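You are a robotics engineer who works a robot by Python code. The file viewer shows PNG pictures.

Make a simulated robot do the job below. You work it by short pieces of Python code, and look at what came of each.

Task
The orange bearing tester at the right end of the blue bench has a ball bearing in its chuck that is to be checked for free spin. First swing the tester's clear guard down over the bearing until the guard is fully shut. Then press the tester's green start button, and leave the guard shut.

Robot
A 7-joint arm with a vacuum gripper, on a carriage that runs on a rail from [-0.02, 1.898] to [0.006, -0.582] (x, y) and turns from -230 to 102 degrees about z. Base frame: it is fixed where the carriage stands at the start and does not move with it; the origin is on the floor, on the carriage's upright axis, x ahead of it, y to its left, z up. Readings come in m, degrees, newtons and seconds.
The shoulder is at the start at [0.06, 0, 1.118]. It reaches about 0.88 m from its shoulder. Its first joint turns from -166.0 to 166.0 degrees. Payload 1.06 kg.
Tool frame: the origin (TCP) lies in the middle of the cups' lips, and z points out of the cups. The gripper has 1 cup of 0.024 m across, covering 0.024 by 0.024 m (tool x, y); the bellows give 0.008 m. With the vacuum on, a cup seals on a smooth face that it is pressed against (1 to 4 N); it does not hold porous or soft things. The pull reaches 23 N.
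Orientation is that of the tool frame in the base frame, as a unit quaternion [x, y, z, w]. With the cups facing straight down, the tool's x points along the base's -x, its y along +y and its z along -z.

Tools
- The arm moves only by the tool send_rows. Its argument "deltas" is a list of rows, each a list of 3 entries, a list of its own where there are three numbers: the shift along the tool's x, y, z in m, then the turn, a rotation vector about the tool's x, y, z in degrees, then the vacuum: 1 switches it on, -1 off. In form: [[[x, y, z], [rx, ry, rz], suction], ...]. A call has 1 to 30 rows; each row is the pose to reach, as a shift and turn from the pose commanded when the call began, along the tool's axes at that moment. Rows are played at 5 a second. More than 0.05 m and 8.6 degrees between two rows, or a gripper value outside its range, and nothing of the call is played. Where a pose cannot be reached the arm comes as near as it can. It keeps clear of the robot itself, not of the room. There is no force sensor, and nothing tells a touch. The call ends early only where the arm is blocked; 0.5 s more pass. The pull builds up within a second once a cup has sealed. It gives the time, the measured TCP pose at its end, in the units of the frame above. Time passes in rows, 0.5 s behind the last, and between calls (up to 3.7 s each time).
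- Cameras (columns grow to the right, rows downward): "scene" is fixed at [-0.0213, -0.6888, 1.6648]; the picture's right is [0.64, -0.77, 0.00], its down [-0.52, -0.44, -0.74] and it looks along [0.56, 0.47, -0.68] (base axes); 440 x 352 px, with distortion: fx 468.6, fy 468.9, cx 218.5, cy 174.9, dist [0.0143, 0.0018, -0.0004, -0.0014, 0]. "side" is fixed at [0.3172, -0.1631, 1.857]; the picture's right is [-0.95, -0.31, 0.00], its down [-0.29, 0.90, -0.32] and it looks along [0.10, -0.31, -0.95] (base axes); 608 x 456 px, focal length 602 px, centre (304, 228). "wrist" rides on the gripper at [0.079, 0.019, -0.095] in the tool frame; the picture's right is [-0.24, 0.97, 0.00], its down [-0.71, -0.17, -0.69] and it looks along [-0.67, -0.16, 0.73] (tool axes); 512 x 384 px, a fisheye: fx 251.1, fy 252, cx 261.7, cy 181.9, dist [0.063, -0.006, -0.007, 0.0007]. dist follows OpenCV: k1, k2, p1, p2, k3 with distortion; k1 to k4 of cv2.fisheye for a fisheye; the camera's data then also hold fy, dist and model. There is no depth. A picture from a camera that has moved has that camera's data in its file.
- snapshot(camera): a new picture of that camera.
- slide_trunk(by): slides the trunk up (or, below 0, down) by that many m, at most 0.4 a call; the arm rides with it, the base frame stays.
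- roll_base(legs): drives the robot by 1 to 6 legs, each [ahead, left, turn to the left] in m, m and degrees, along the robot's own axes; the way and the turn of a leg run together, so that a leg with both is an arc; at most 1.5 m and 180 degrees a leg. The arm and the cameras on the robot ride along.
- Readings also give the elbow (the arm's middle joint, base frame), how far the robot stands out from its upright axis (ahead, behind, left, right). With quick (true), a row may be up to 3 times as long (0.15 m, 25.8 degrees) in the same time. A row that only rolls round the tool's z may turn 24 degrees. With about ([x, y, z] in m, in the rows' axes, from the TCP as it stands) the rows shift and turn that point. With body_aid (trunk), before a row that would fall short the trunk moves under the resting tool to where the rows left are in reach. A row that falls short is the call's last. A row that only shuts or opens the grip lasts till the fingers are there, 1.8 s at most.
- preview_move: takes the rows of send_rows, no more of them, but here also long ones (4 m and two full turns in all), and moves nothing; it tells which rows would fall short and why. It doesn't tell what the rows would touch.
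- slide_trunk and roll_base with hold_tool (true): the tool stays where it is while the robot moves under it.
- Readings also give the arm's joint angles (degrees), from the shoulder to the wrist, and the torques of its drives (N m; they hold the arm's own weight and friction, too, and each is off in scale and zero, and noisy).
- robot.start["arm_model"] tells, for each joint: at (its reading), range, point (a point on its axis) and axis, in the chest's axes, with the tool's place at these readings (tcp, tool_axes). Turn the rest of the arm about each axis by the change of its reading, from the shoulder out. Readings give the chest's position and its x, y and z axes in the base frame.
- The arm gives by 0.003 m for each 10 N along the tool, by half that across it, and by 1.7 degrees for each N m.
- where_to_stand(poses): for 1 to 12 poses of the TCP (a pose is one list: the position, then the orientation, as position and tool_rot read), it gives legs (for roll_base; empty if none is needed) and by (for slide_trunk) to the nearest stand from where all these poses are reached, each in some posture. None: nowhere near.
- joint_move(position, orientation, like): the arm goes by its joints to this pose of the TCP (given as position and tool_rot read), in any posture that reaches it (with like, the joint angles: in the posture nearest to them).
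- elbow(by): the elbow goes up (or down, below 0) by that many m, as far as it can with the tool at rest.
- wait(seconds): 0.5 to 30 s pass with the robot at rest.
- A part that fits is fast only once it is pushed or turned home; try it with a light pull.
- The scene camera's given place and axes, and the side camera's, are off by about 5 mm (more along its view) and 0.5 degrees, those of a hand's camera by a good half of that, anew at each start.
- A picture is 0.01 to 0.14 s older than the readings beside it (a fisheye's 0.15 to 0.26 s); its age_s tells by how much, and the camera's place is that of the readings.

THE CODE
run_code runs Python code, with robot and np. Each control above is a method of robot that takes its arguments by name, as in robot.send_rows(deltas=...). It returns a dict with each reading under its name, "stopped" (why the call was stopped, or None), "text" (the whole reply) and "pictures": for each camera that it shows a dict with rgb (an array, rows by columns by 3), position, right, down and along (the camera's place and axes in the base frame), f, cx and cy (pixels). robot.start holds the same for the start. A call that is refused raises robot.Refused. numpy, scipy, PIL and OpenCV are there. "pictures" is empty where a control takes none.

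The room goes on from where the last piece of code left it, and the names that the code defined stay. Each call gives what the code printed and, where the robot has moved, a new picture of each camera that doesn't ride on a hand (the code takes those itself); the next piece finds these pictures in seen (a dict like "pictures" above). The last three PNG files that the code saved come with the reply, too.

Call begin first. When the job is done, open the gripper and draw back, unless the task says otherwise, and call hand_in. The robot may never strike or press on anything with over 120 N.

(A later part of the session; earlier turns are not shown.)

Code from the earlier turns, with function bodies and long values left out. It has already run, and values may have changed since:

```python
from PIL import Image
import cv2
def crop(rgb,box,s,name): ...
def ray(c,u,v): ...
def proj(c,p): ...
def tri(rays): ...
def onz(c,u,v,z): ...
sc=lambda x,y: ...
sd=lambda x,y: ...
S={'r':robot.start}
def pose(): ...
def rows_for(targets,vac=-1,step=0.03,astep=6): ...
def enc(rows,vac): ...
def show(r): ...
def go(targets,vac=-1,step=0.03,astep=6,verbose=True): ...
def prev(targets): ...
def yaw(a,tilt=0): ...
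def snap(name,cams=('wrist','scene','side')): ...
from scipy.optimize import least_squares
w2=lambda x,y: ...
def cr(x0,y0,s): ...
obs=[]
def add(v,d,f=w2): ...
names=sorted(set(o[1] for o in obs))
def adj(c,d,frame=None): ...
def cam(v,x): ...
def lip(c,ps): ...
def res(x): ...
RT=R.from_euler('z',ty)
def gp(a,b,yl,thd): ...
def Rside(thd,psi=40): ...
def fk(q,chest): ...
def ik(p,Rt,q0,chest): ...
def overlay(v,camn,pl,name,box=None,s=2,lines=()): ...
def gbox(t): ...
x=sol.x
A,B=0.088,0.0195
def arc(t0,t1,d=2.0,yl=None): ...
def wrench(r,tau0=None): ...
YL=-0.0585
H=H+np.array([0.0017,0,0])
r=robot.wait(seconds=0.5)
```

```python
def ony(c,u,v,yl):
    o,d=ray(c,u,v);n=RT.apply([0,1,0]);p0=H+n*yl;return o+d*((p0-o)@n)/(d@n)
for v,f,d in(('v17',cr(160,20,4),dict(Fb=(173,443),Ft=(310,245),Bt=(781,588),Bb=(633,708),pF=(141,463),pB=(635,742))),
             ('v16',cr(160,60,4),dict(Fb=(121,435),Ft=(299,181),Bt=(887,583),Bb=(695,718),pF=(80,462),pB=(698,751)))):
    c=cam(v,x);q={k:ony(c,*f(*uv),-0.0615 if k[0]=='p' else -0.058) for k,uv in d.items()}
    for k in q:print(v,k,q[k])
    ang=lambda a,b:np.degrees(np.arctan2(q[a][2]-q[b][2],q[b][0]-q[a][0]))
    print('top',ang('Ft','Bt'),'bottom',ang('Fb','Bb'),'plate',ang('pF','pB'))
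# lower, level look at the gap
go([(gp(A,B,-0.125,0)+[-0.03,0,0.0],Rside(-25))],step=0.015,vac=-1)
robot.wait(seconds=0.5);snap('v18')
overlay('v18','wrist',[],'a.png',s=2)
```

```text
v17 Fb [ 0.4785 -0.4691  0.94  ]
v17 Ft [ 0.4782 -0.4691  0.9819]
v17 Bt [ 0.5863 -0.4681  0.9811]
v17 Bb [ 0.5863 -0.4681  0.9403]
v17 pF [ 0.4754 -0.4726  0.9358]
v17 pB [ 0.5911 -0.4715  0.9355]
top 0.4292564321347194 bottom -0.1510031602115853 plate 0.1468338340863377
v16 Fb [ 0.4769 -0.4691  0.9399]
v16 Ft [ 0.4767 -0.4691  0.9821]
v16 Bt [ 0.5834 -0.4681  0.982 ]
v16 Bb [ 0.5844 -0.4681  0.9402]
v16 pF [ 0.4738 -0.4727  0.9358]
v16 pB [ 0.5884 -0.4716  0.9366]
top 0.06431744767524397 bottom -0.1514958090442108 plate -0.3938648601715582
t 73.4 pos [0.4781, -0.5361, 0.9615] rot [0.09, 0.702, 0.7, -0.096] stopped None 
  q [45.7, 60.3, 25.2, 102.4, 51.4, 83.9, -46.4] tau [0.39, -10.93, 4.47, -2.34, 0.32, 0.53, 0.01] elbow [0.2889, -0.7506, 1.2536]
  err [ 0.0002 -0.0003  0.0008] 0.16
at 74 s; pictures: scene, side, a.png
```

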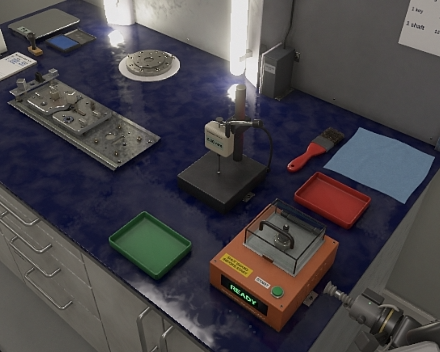

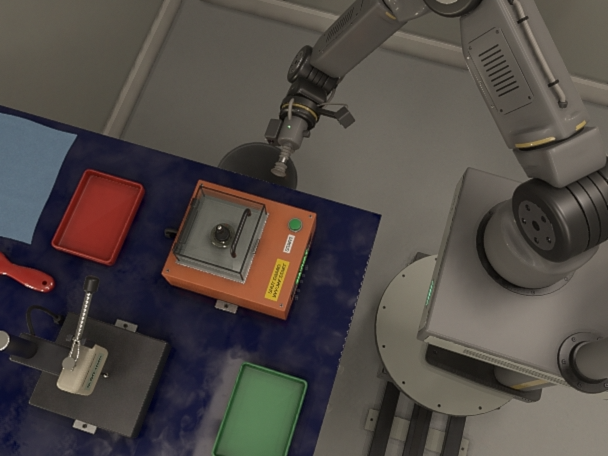

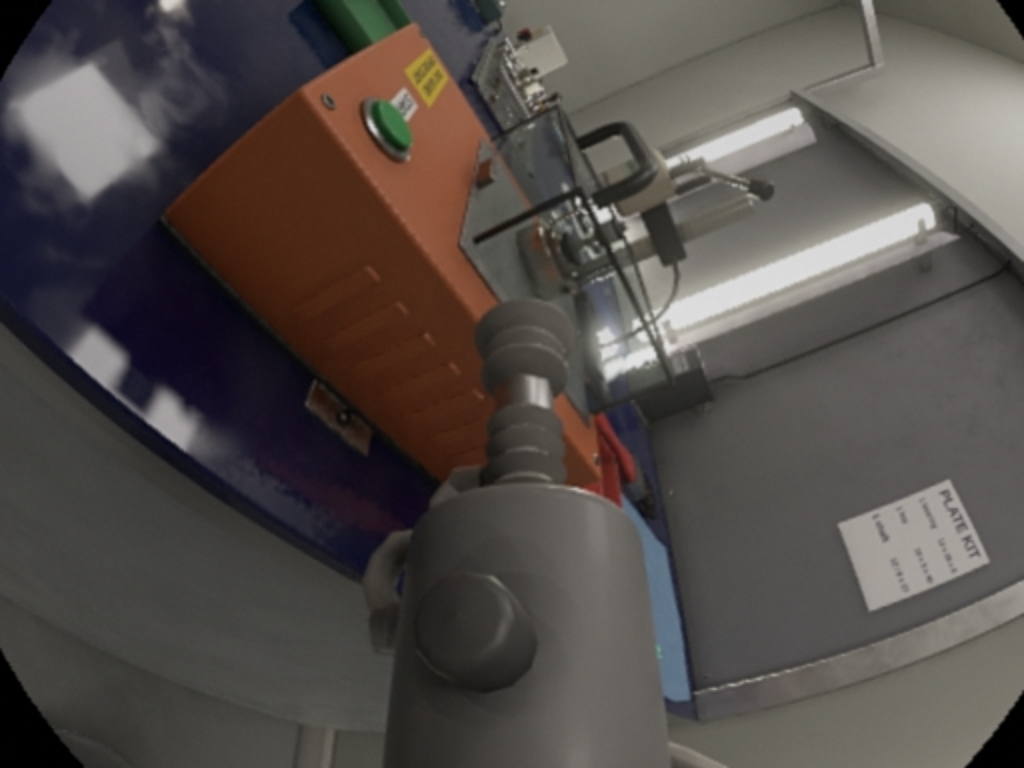

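```python
add('v15',dict(button=(205,238),screwFR=(89,264),screwBR=(689,542),plateFR=(360,351),screwFL=(314,85)))
add('v14',dict(button=(196,333),screwFR=(103,376),screwBR=(695,540),plateFR=(341,407),screwFL=(291,155)))
add('v18',dict(button=(395,122),screwFR=(328,101),plateFR=(460,245)))
sol=least_squares(res,x,loss='soft_l1',x_scale=.01);x=sol.x;CAL=x[:18].copy();print(x[:18].reshape(3,6))
G=dict(zip(names,x[18:].reshape(-1,3)))
for n in('button','screwFR','plateFR'): print(n,G[n],[ (v,np.round(proj(cam(v,x),G[n])[0]-uv,1).tolist()) for v,k,uv in obs if k==n])
Bt=G['button'].copy()
path=[((0.478,-0.545,1.06),Rside(20)),((0.46,-0.53,1.07),Rside(50)),((0.43,-0.48,1.06),yaw(-90)),(Bt+[0,0,0.04],yaw(-90))]
prev(path+[(Bt-[0,0,0.01],yaw(-90))])
```

```text
[[-0.0019  0.0001 -0.0008 -0.0013  0.0062  0.0057]
 [ 0.0053 -0.0026 -0.0053  0.0015  0.0068 -0.0032]
 [ 0.0012 -0.0026 -0.0028 -0.      0.0044  0.002 ]]
button [ 0.426  -0.4675  0.9404] [('v1', [-0.6, 0.1]), ('v2', [0.1, 0.2]), ('v3', [0.4, 0.2]), ('v4', [-0.4, 0.3]), ('v6', [0.5, 0.8]), ('scene', [0.2, -0.1]), ('side', [0.1, 0.0]), ('v15', [0.3, -0.2]), ('v14', [-1.3, 0.1]), ('v18', [-1.7, 1.9])]
screwFR [ 0.4074 -0.4894  0.9367] [('v1', [0.2, 0.5]), ('v2', [0.4, -0.3]), ('v3', [-0.2, -0.6]), ('v4', [-0.0, 0.5]), ('scene', [0.2, -0.2]), ('side', [0.1, 0.4]), ('v15', [-0.2, 0.0]), ('v14', [-0.9, -0.3]), ('v18', [0.1, 1.0])]
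plateFR [ 0.4737 -0.4731  0.9367] [('v1', [-0.0, -0.3]), ('v2', [-0.4, 0.4]), ('v3', [-0.1, -0.4]), ('v4', [-0.3, -0.3]), ('v6', [0.2, 0.4]), ('scene', [-0.4, 0.2]), ('side', [-0.1, -0.0]), ('v15', [1.3, -0.4]), ('v14', [-0.4, -0.4]), ('v18', [-0.9, 0.5])]
every row is in reach
at 74 s; pictures: scene, side
```

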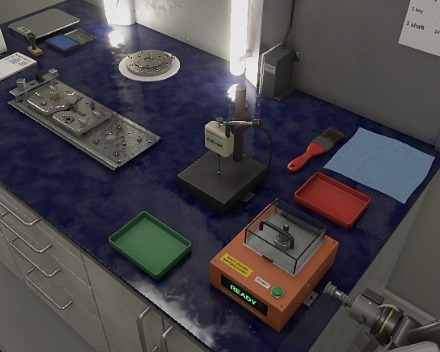

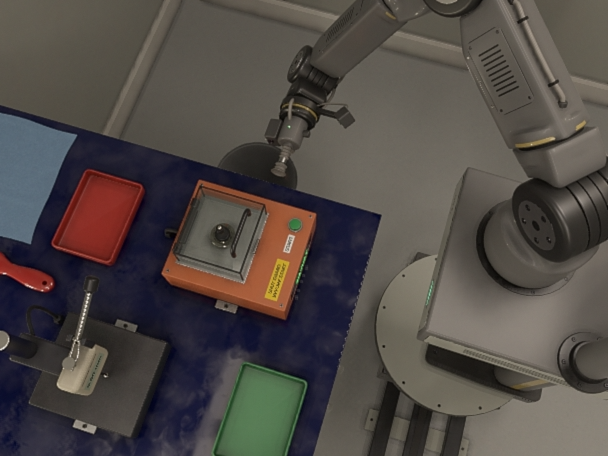

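```python
go(path[:2],astep=7)
go(path[2:3],astep=7)
go([(Bt+[0,0,0.02],yaw(-90))],step=0.02)
r=robot.wait(seconds=0.5);S['r']=r;show(r);snap('v19')
overlay('v19','wrist',[Bt],'a.png',s=2)
overlay('v19','side',[Bt,pose()[0]],'b.png',box=(200,140,380,320),s=5)
```

```text
t 76.7 pos [0.4595, -0.5305, 1.0706] rot [0.499, 0.502, 0.498, -0.501] stopped None 
  q [40.3, 39.9, 18.1, 112.3, 61.3, 93.7, 31.0] tau [0.56, -9.76, 3.06, -3.88, 0.39, 0.56, -0.04] elbow [0.2543, -0.6881, 1.3491]
  err [-0.0005 -0.0005  0.0006] 0.24
t 79.6 pos [0.4312, -0.4808, 1.0595] rot [0.708, 0.706, 0.003, 0.0] stopped None 
  q [5.1, 6.6, 15.5, 121.9, -2.0, 51.5, 101.5] tau [0.41, -6.11, 0.58, -5.82, -0.04, -0.12, 0.03] elbow [0.139, -0.5404, 1.4432]
  err [ 0.0012 -0.0008 -0.0005] 0.38
t 81.2 pos [0.4253, -0.4699, 0.9616] rot [0.708, 0.706, 0.003, -0.002] stopped None 
  q [1.2, 18.3, 13.9, 127.2, -7.1, 35.1, 107.7] tau [0.53, -7.26, 0.88, -4.74, 0.0, -0.11, -0.01] elbow [0.2056, -0.538, 1.4184]
  err [-0.0007 -0.0024  0.0012] 0.44
t 81.7 pos [0.4256, -0.47, 0.9618] rot [0.708, 0.706, 0.003, -0.002] stopped None 
  q [1.2, 18.2, 13.9, 127.2, -7.0, 35.1, 107.7] tau [0.42, -7.51, 0.94, -4.72, 0.02, -0.04, 0.02] elbow [0.2041, -0.5352, 1.4199]
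at 82 s; pictures: scene, side, a.png, b.png
```

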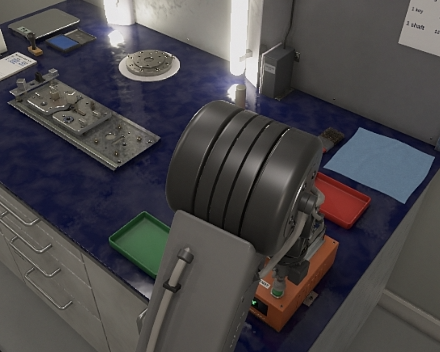

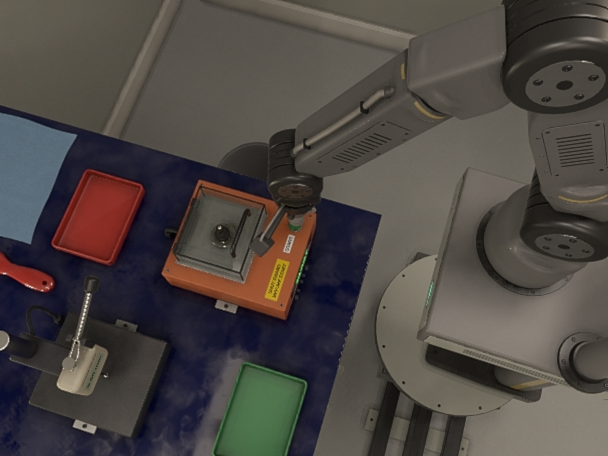

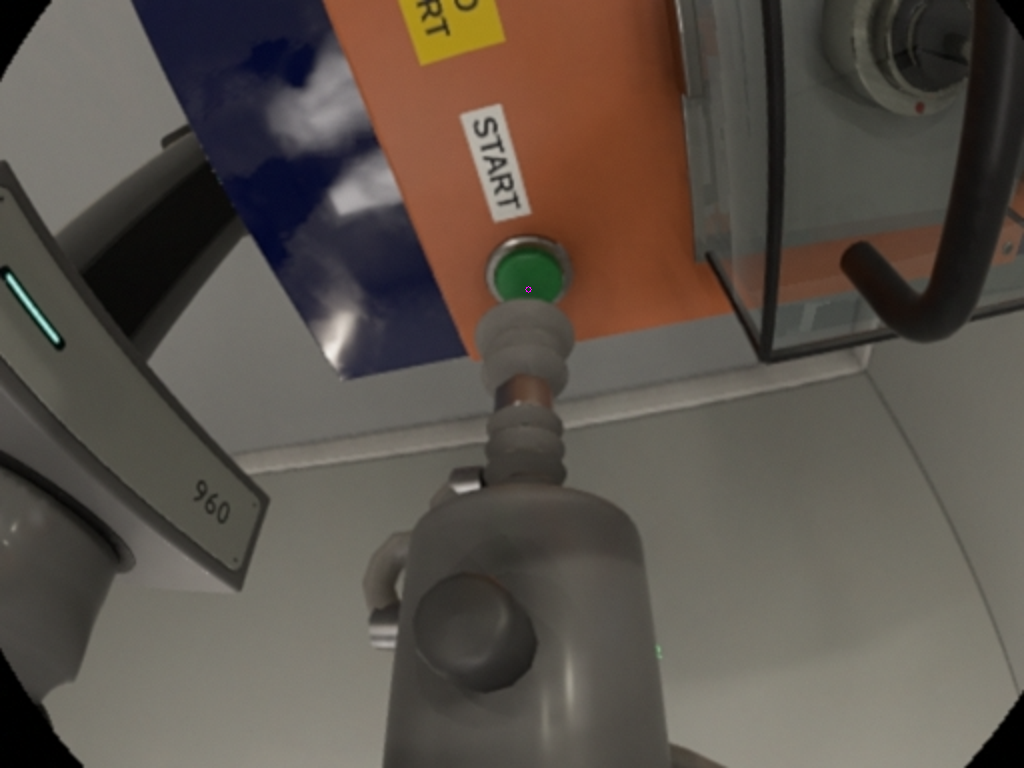

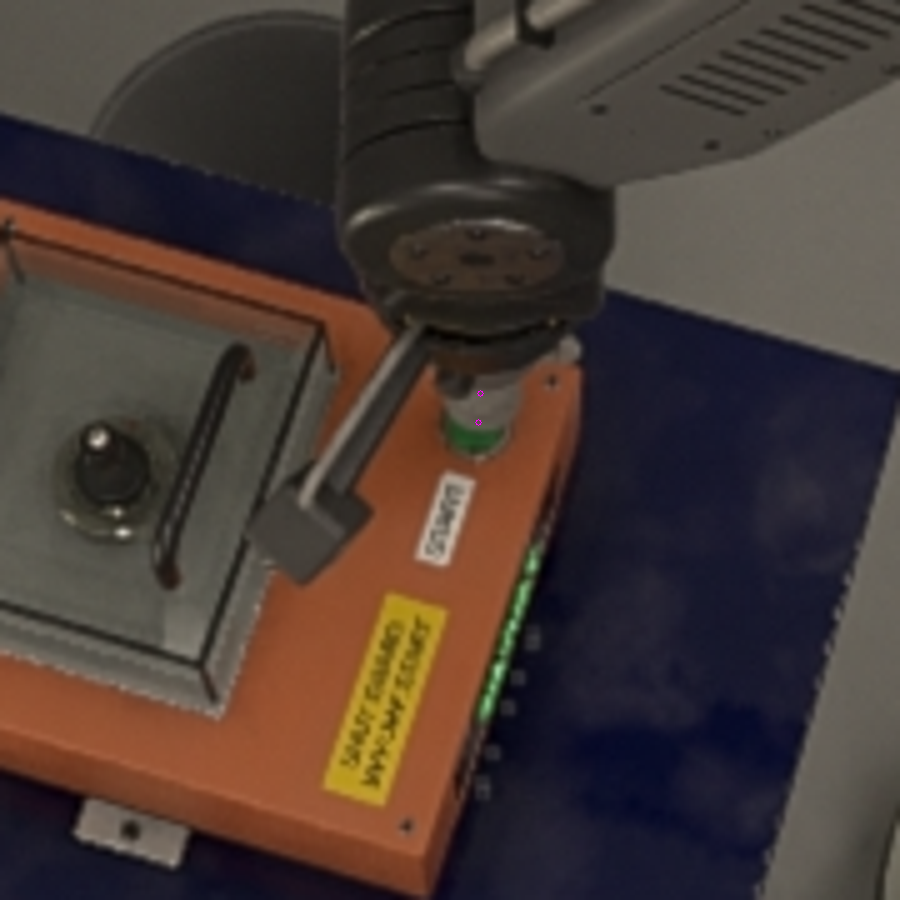

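```python
Bp=Bt+[0.0003,0.0015,0]
go([(Bp+[0,0,0.008],yaw(-90))],step=0.004)
r=robot.wait(seconds=0.5);S['r']=r;show(r);snap('v20')
overlay('v20','wrist',[Bt],'a.png',box=(210,90,320,210),s=8)
overlay('v20','scene',[Bt,pose()[0]],'b.png',box=(240,250,320,330),s=11)
```

```text
t 82.9 pos [0.4251, -0.467, 0.9488] rot [0.708, 0.706, 0.003, -0.002] stopped None 
  q [0.3, 20.1, 13.4, 127.2, -7.8, 33.2, 108.8] tau [0.4, -8.05, 1.18, -4.11, 0.03, -0.1, 0.0] elbow [0.2143, -0.5386, 1.4192]
  err [-0.0012 -0.001   0.0004] 0.44
t 83.4 pos [0.4252, -0.4669, 0.9488] rot [0.708, 0.706, 0.004, -0.001] stopped None 
  q [0.3, 20.1, 13.4, 127.2, -7.8, 33.2, 108.8] tau [0.64, -7.66, 1.03, -4.54, 0.01, -0.04, 0.02] elbow [0.2143, -0.5386, 1.4192]
at 83 s; pictures: scene, side, a.png, b.png
```

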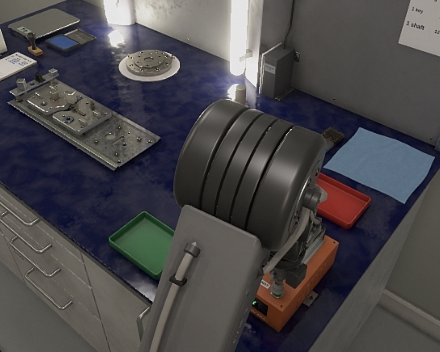

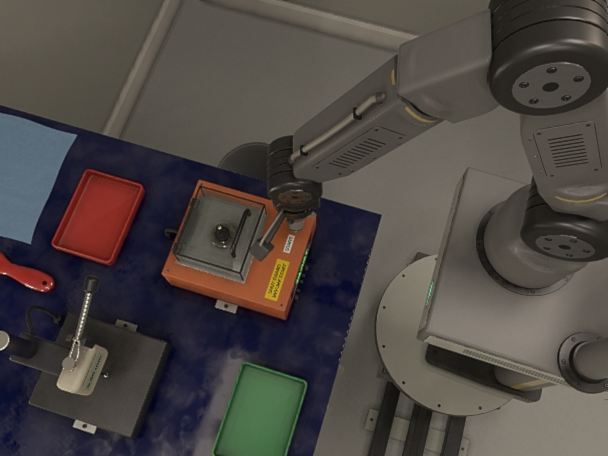

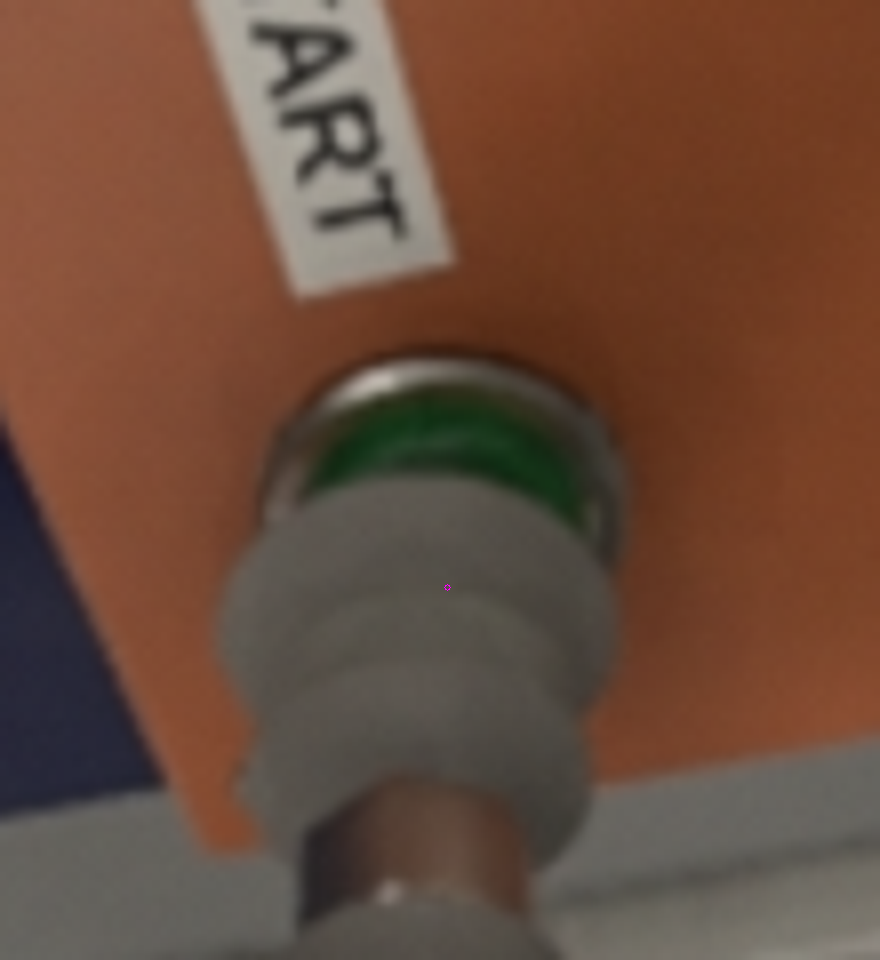

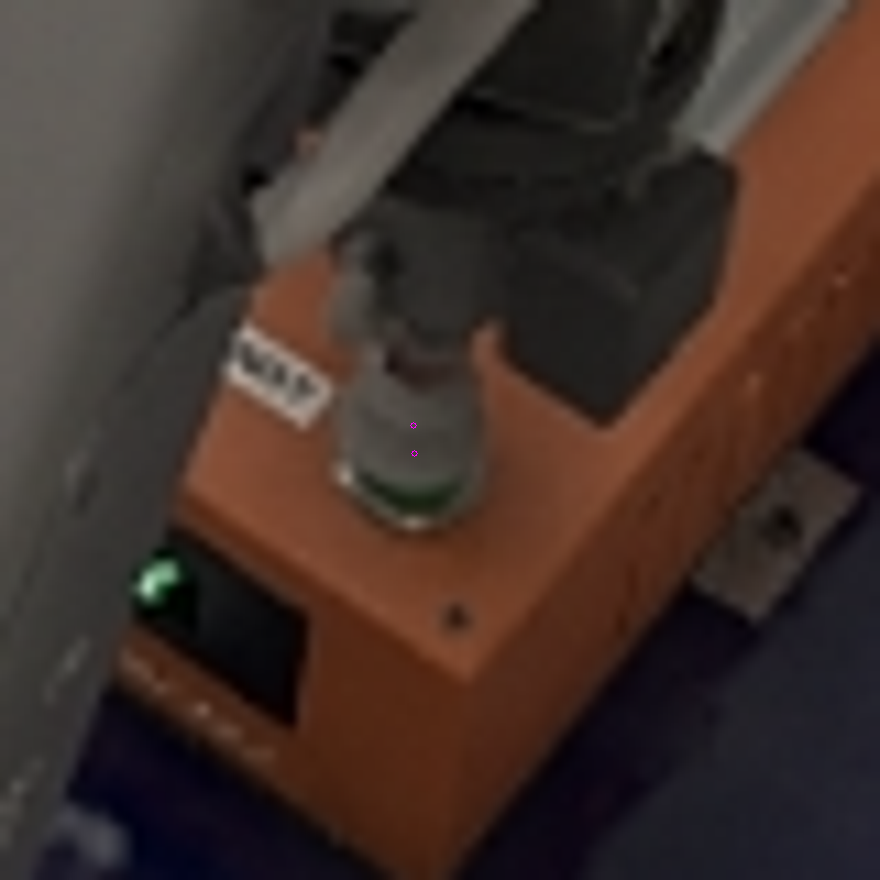

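```python
Bp=Bt+[0.0018,0.001,0]
r=go([(Bp+[0,0,0.005],yaw(-90))],step=0.004)
tau0=np.array(r['joint torques']);J=wrench(r)
def disp():
    a=robot.snapshot(camera='side')['pictures']['side']['rgb'];b=robot.snapshot(camera='scene')['pictures']['scene']['rgb']
    return np.asarray(a),np.asarray(b)
tiles=[]
def tile(a,b):
    A_=cv2.resize(np.ascontiguousarray(a[230:300,280:325]).astype(np.uint8),None,fx=3,fy=3,interpolation=cv2.INTER_CUBIC)
    B_=cv2.resize(np.ascontiguousarray(b[270:325,245:290]).astype(np.uint8),None,fx=3,fy=3,interpolation=cv2.INTER_CUBIC)
    return np.vstack([A_,B_])
a0,b0=disp();tiles.append(tile(a0,b0))
for dz in(0.002,0,-0.002,-0.004,-0.006,-0.008,-0.010,-0.012):
    r=go([(Bp+[0,0,dz],yaw(-90))],step=0.004,verbose=False)
    F=np.linalg.lstsq(J,np.array(r['joint torques'])-tau0,rcond=None)[0]
    a,b=disp();tiles.append(tile(a,b))
    ch=np.abs(a[245:290,295:312].astype(float)-a0[245:290,295:312]).max(2)
    print(dz,r['clock'],r['position'],'F',np.round(F,1),'changed px',(ch>60).sum())
    if F[2]<-15 or (ch>60).sum()>15:break
snap('v21')
go([(Bp+[0,0,0.03],yaw(-90))],step=0.01)
a,b=disp();tiles.append(tile(a,b))
Image.fromarray(np.hstack(tiles)).save('a.png')
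overlay('v21','wrist',[],'b.png',s=2)
```

```text
t 83.9 pos [0.4272, -0.4678, 0.9458] rot [0.708, 0.706, 0.004, -0.001] stopped None 
  q [0.2, 20.7, 13.2, 127.0, -8.0, 32.8, 108.9] tau [0.48, -7.78, 1.07, -4.25, -0.01, -0.08, 0.04] elbow [0.2145, -0.5373, 1.4139]
  err [-0.0006 -0.0013  0.0004] 0.5
0.002 84.4 [0.4277, -0.4665, 0.9425] F [-0.3 -0.1  1. ] changed px 0
0 84.9 [0.4273, -0.4672, 0.9405] F [-0.5  0.1  0.8] changed px 0
-0.002 85.4 [0.428, -0.4676, 0.9379] F [-0.1  0.1 -0.4] changed px 0
-0.004 85.9 [0.4266, -0.4689, 0.9369] F [-0.6 -0.3 -0.5] changed px 0
-0.006 86.4 [0.4275, -0.4678, 0.934] F [-0.9 -0.1 -0.5] changed px 9
-0.008 88.5 [0.4272, -0.4671, 0.934] F [-1.3 -0.3 -0.3] changed px 9
-0.01 90.8 [0.427, -0.4672, 0.9313] F [-0.   0.1 -1.7] changed px 10
-0.012 92.4 [0.4283, -0.4678, 0.9293] F [-1.2  0.  -2.1] changed px 18
t 93.7 pos [0.4275, -0.4681, 0.972] rot [0.708, 0.707, 0.0, -0.001] stopped None 
  q [0.3, 17.3, 13.3, 126.3, -6.4, 37.2, 107.5] tau [0.31, -7.27, 1.12, -5.21, 0.01, 0.03, 0.04] elbow [0.1939, -0.5338, 1.423]
  err [-0.0003 -0.0016  0.0016] 0.14
at 94 s; pictures: scene, side, a.png, b.png
```

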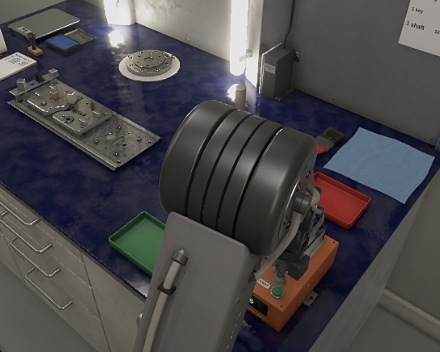

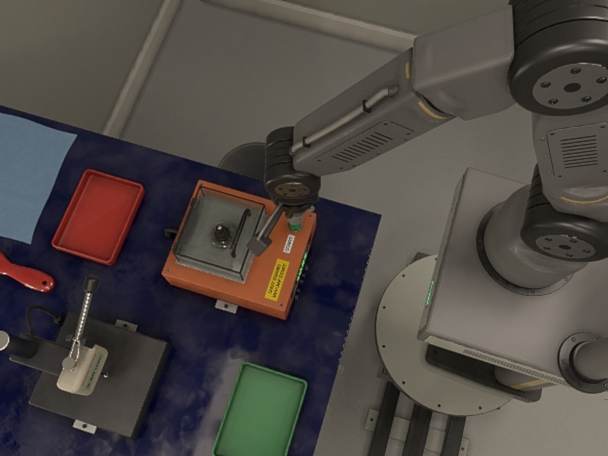

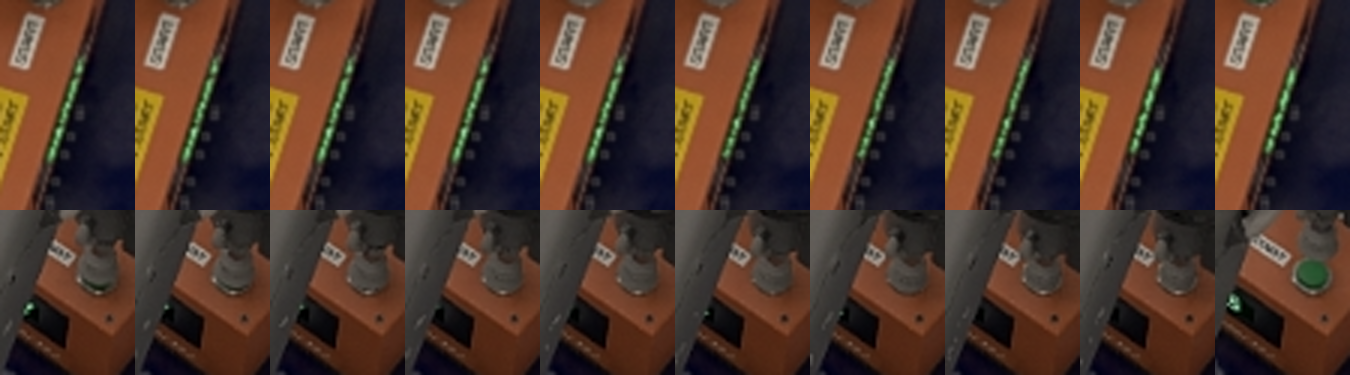

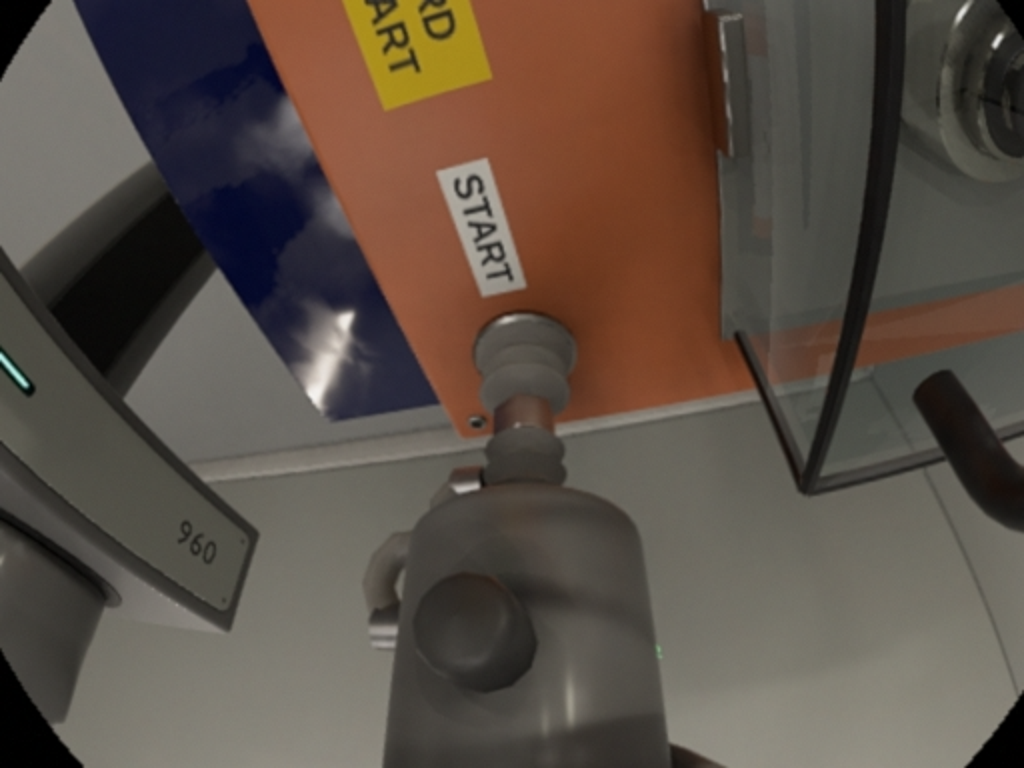

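```python
go([((0.427,-0.47,1.12),yaw(-90)),((0.40,-0.36,1.28),yaw(-60))],step=0.035)
r=robot.wait(seconds=1.0);S['r']=r;show(r);snap('v22')
overlay('v22','scene',[],'a.png',box=(205,185,385,335),s=5)
overlay('v22','side',[],'b.png',box=(150,150,330,330),s=5)
```

```text
t 96.3 pos [0.3995, -0.3634, 1.2798] rot [0.5, 0.866, 0.001, 0.003] stopped None 
  q [-6.6, -1.2, 21.6, 92.6, 0.3, 88.3, 87.9] tau [0.63, -5.0, -0.07, -7.11, 0.13, 0.0, 0.04] elbow [0.0925, -0.526, 1.4486]
  err [-0.0005 -0.0034 -0.0002] 0.36
t 97.3 pos [0.3995, -0.3634, 1.2796] rot [0.501, 0.865, 0.002, 0.002] stopped None 
  q [-6.6, -1.2, 21.5, 92.6, 0.3, 88.3, 88.0] tau [0.42, -5.32, 0.21, -7.15, 0.04, -0.04, 0.01] elbow [0.0925, -0.526, 1.4486]
at 97 s; pictures: scene, side, a.png, b.png
```

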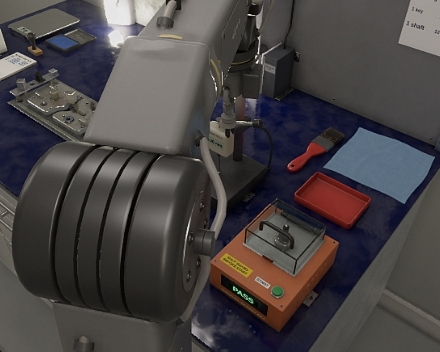

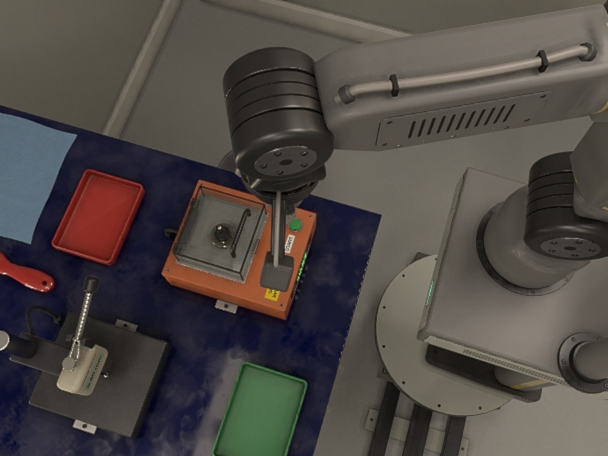

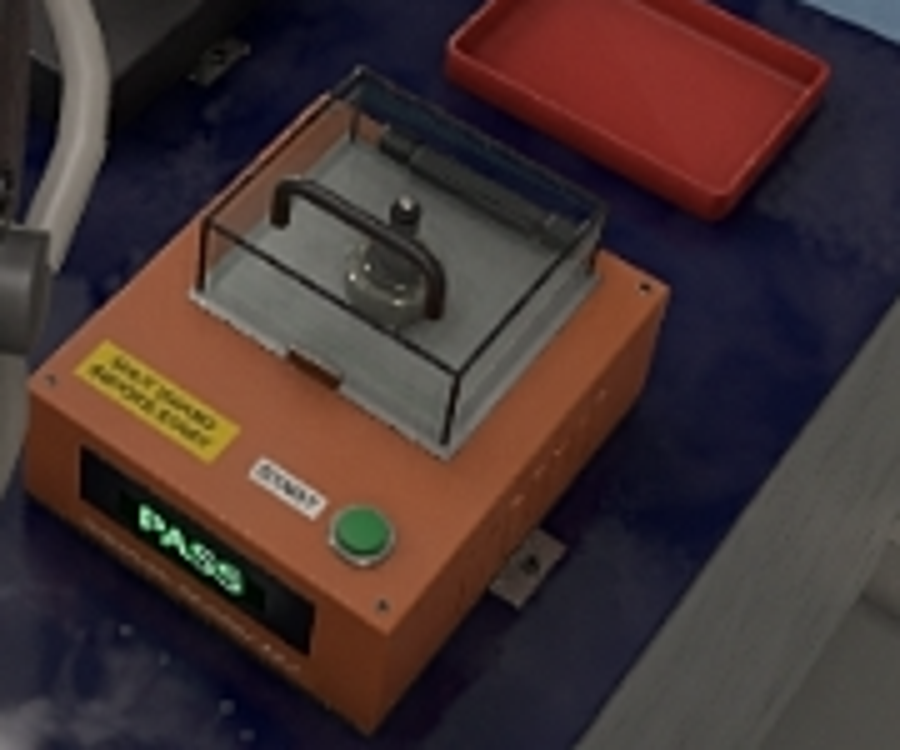

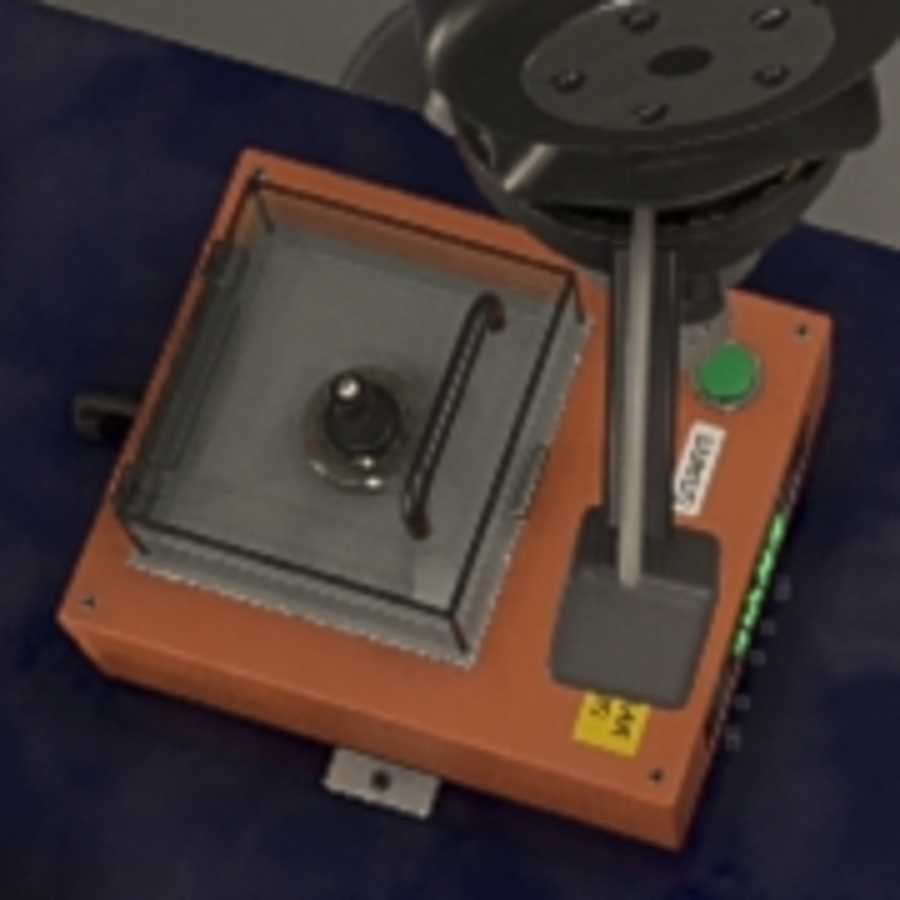

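Request:
hand_in()

```text
Handed in.
```

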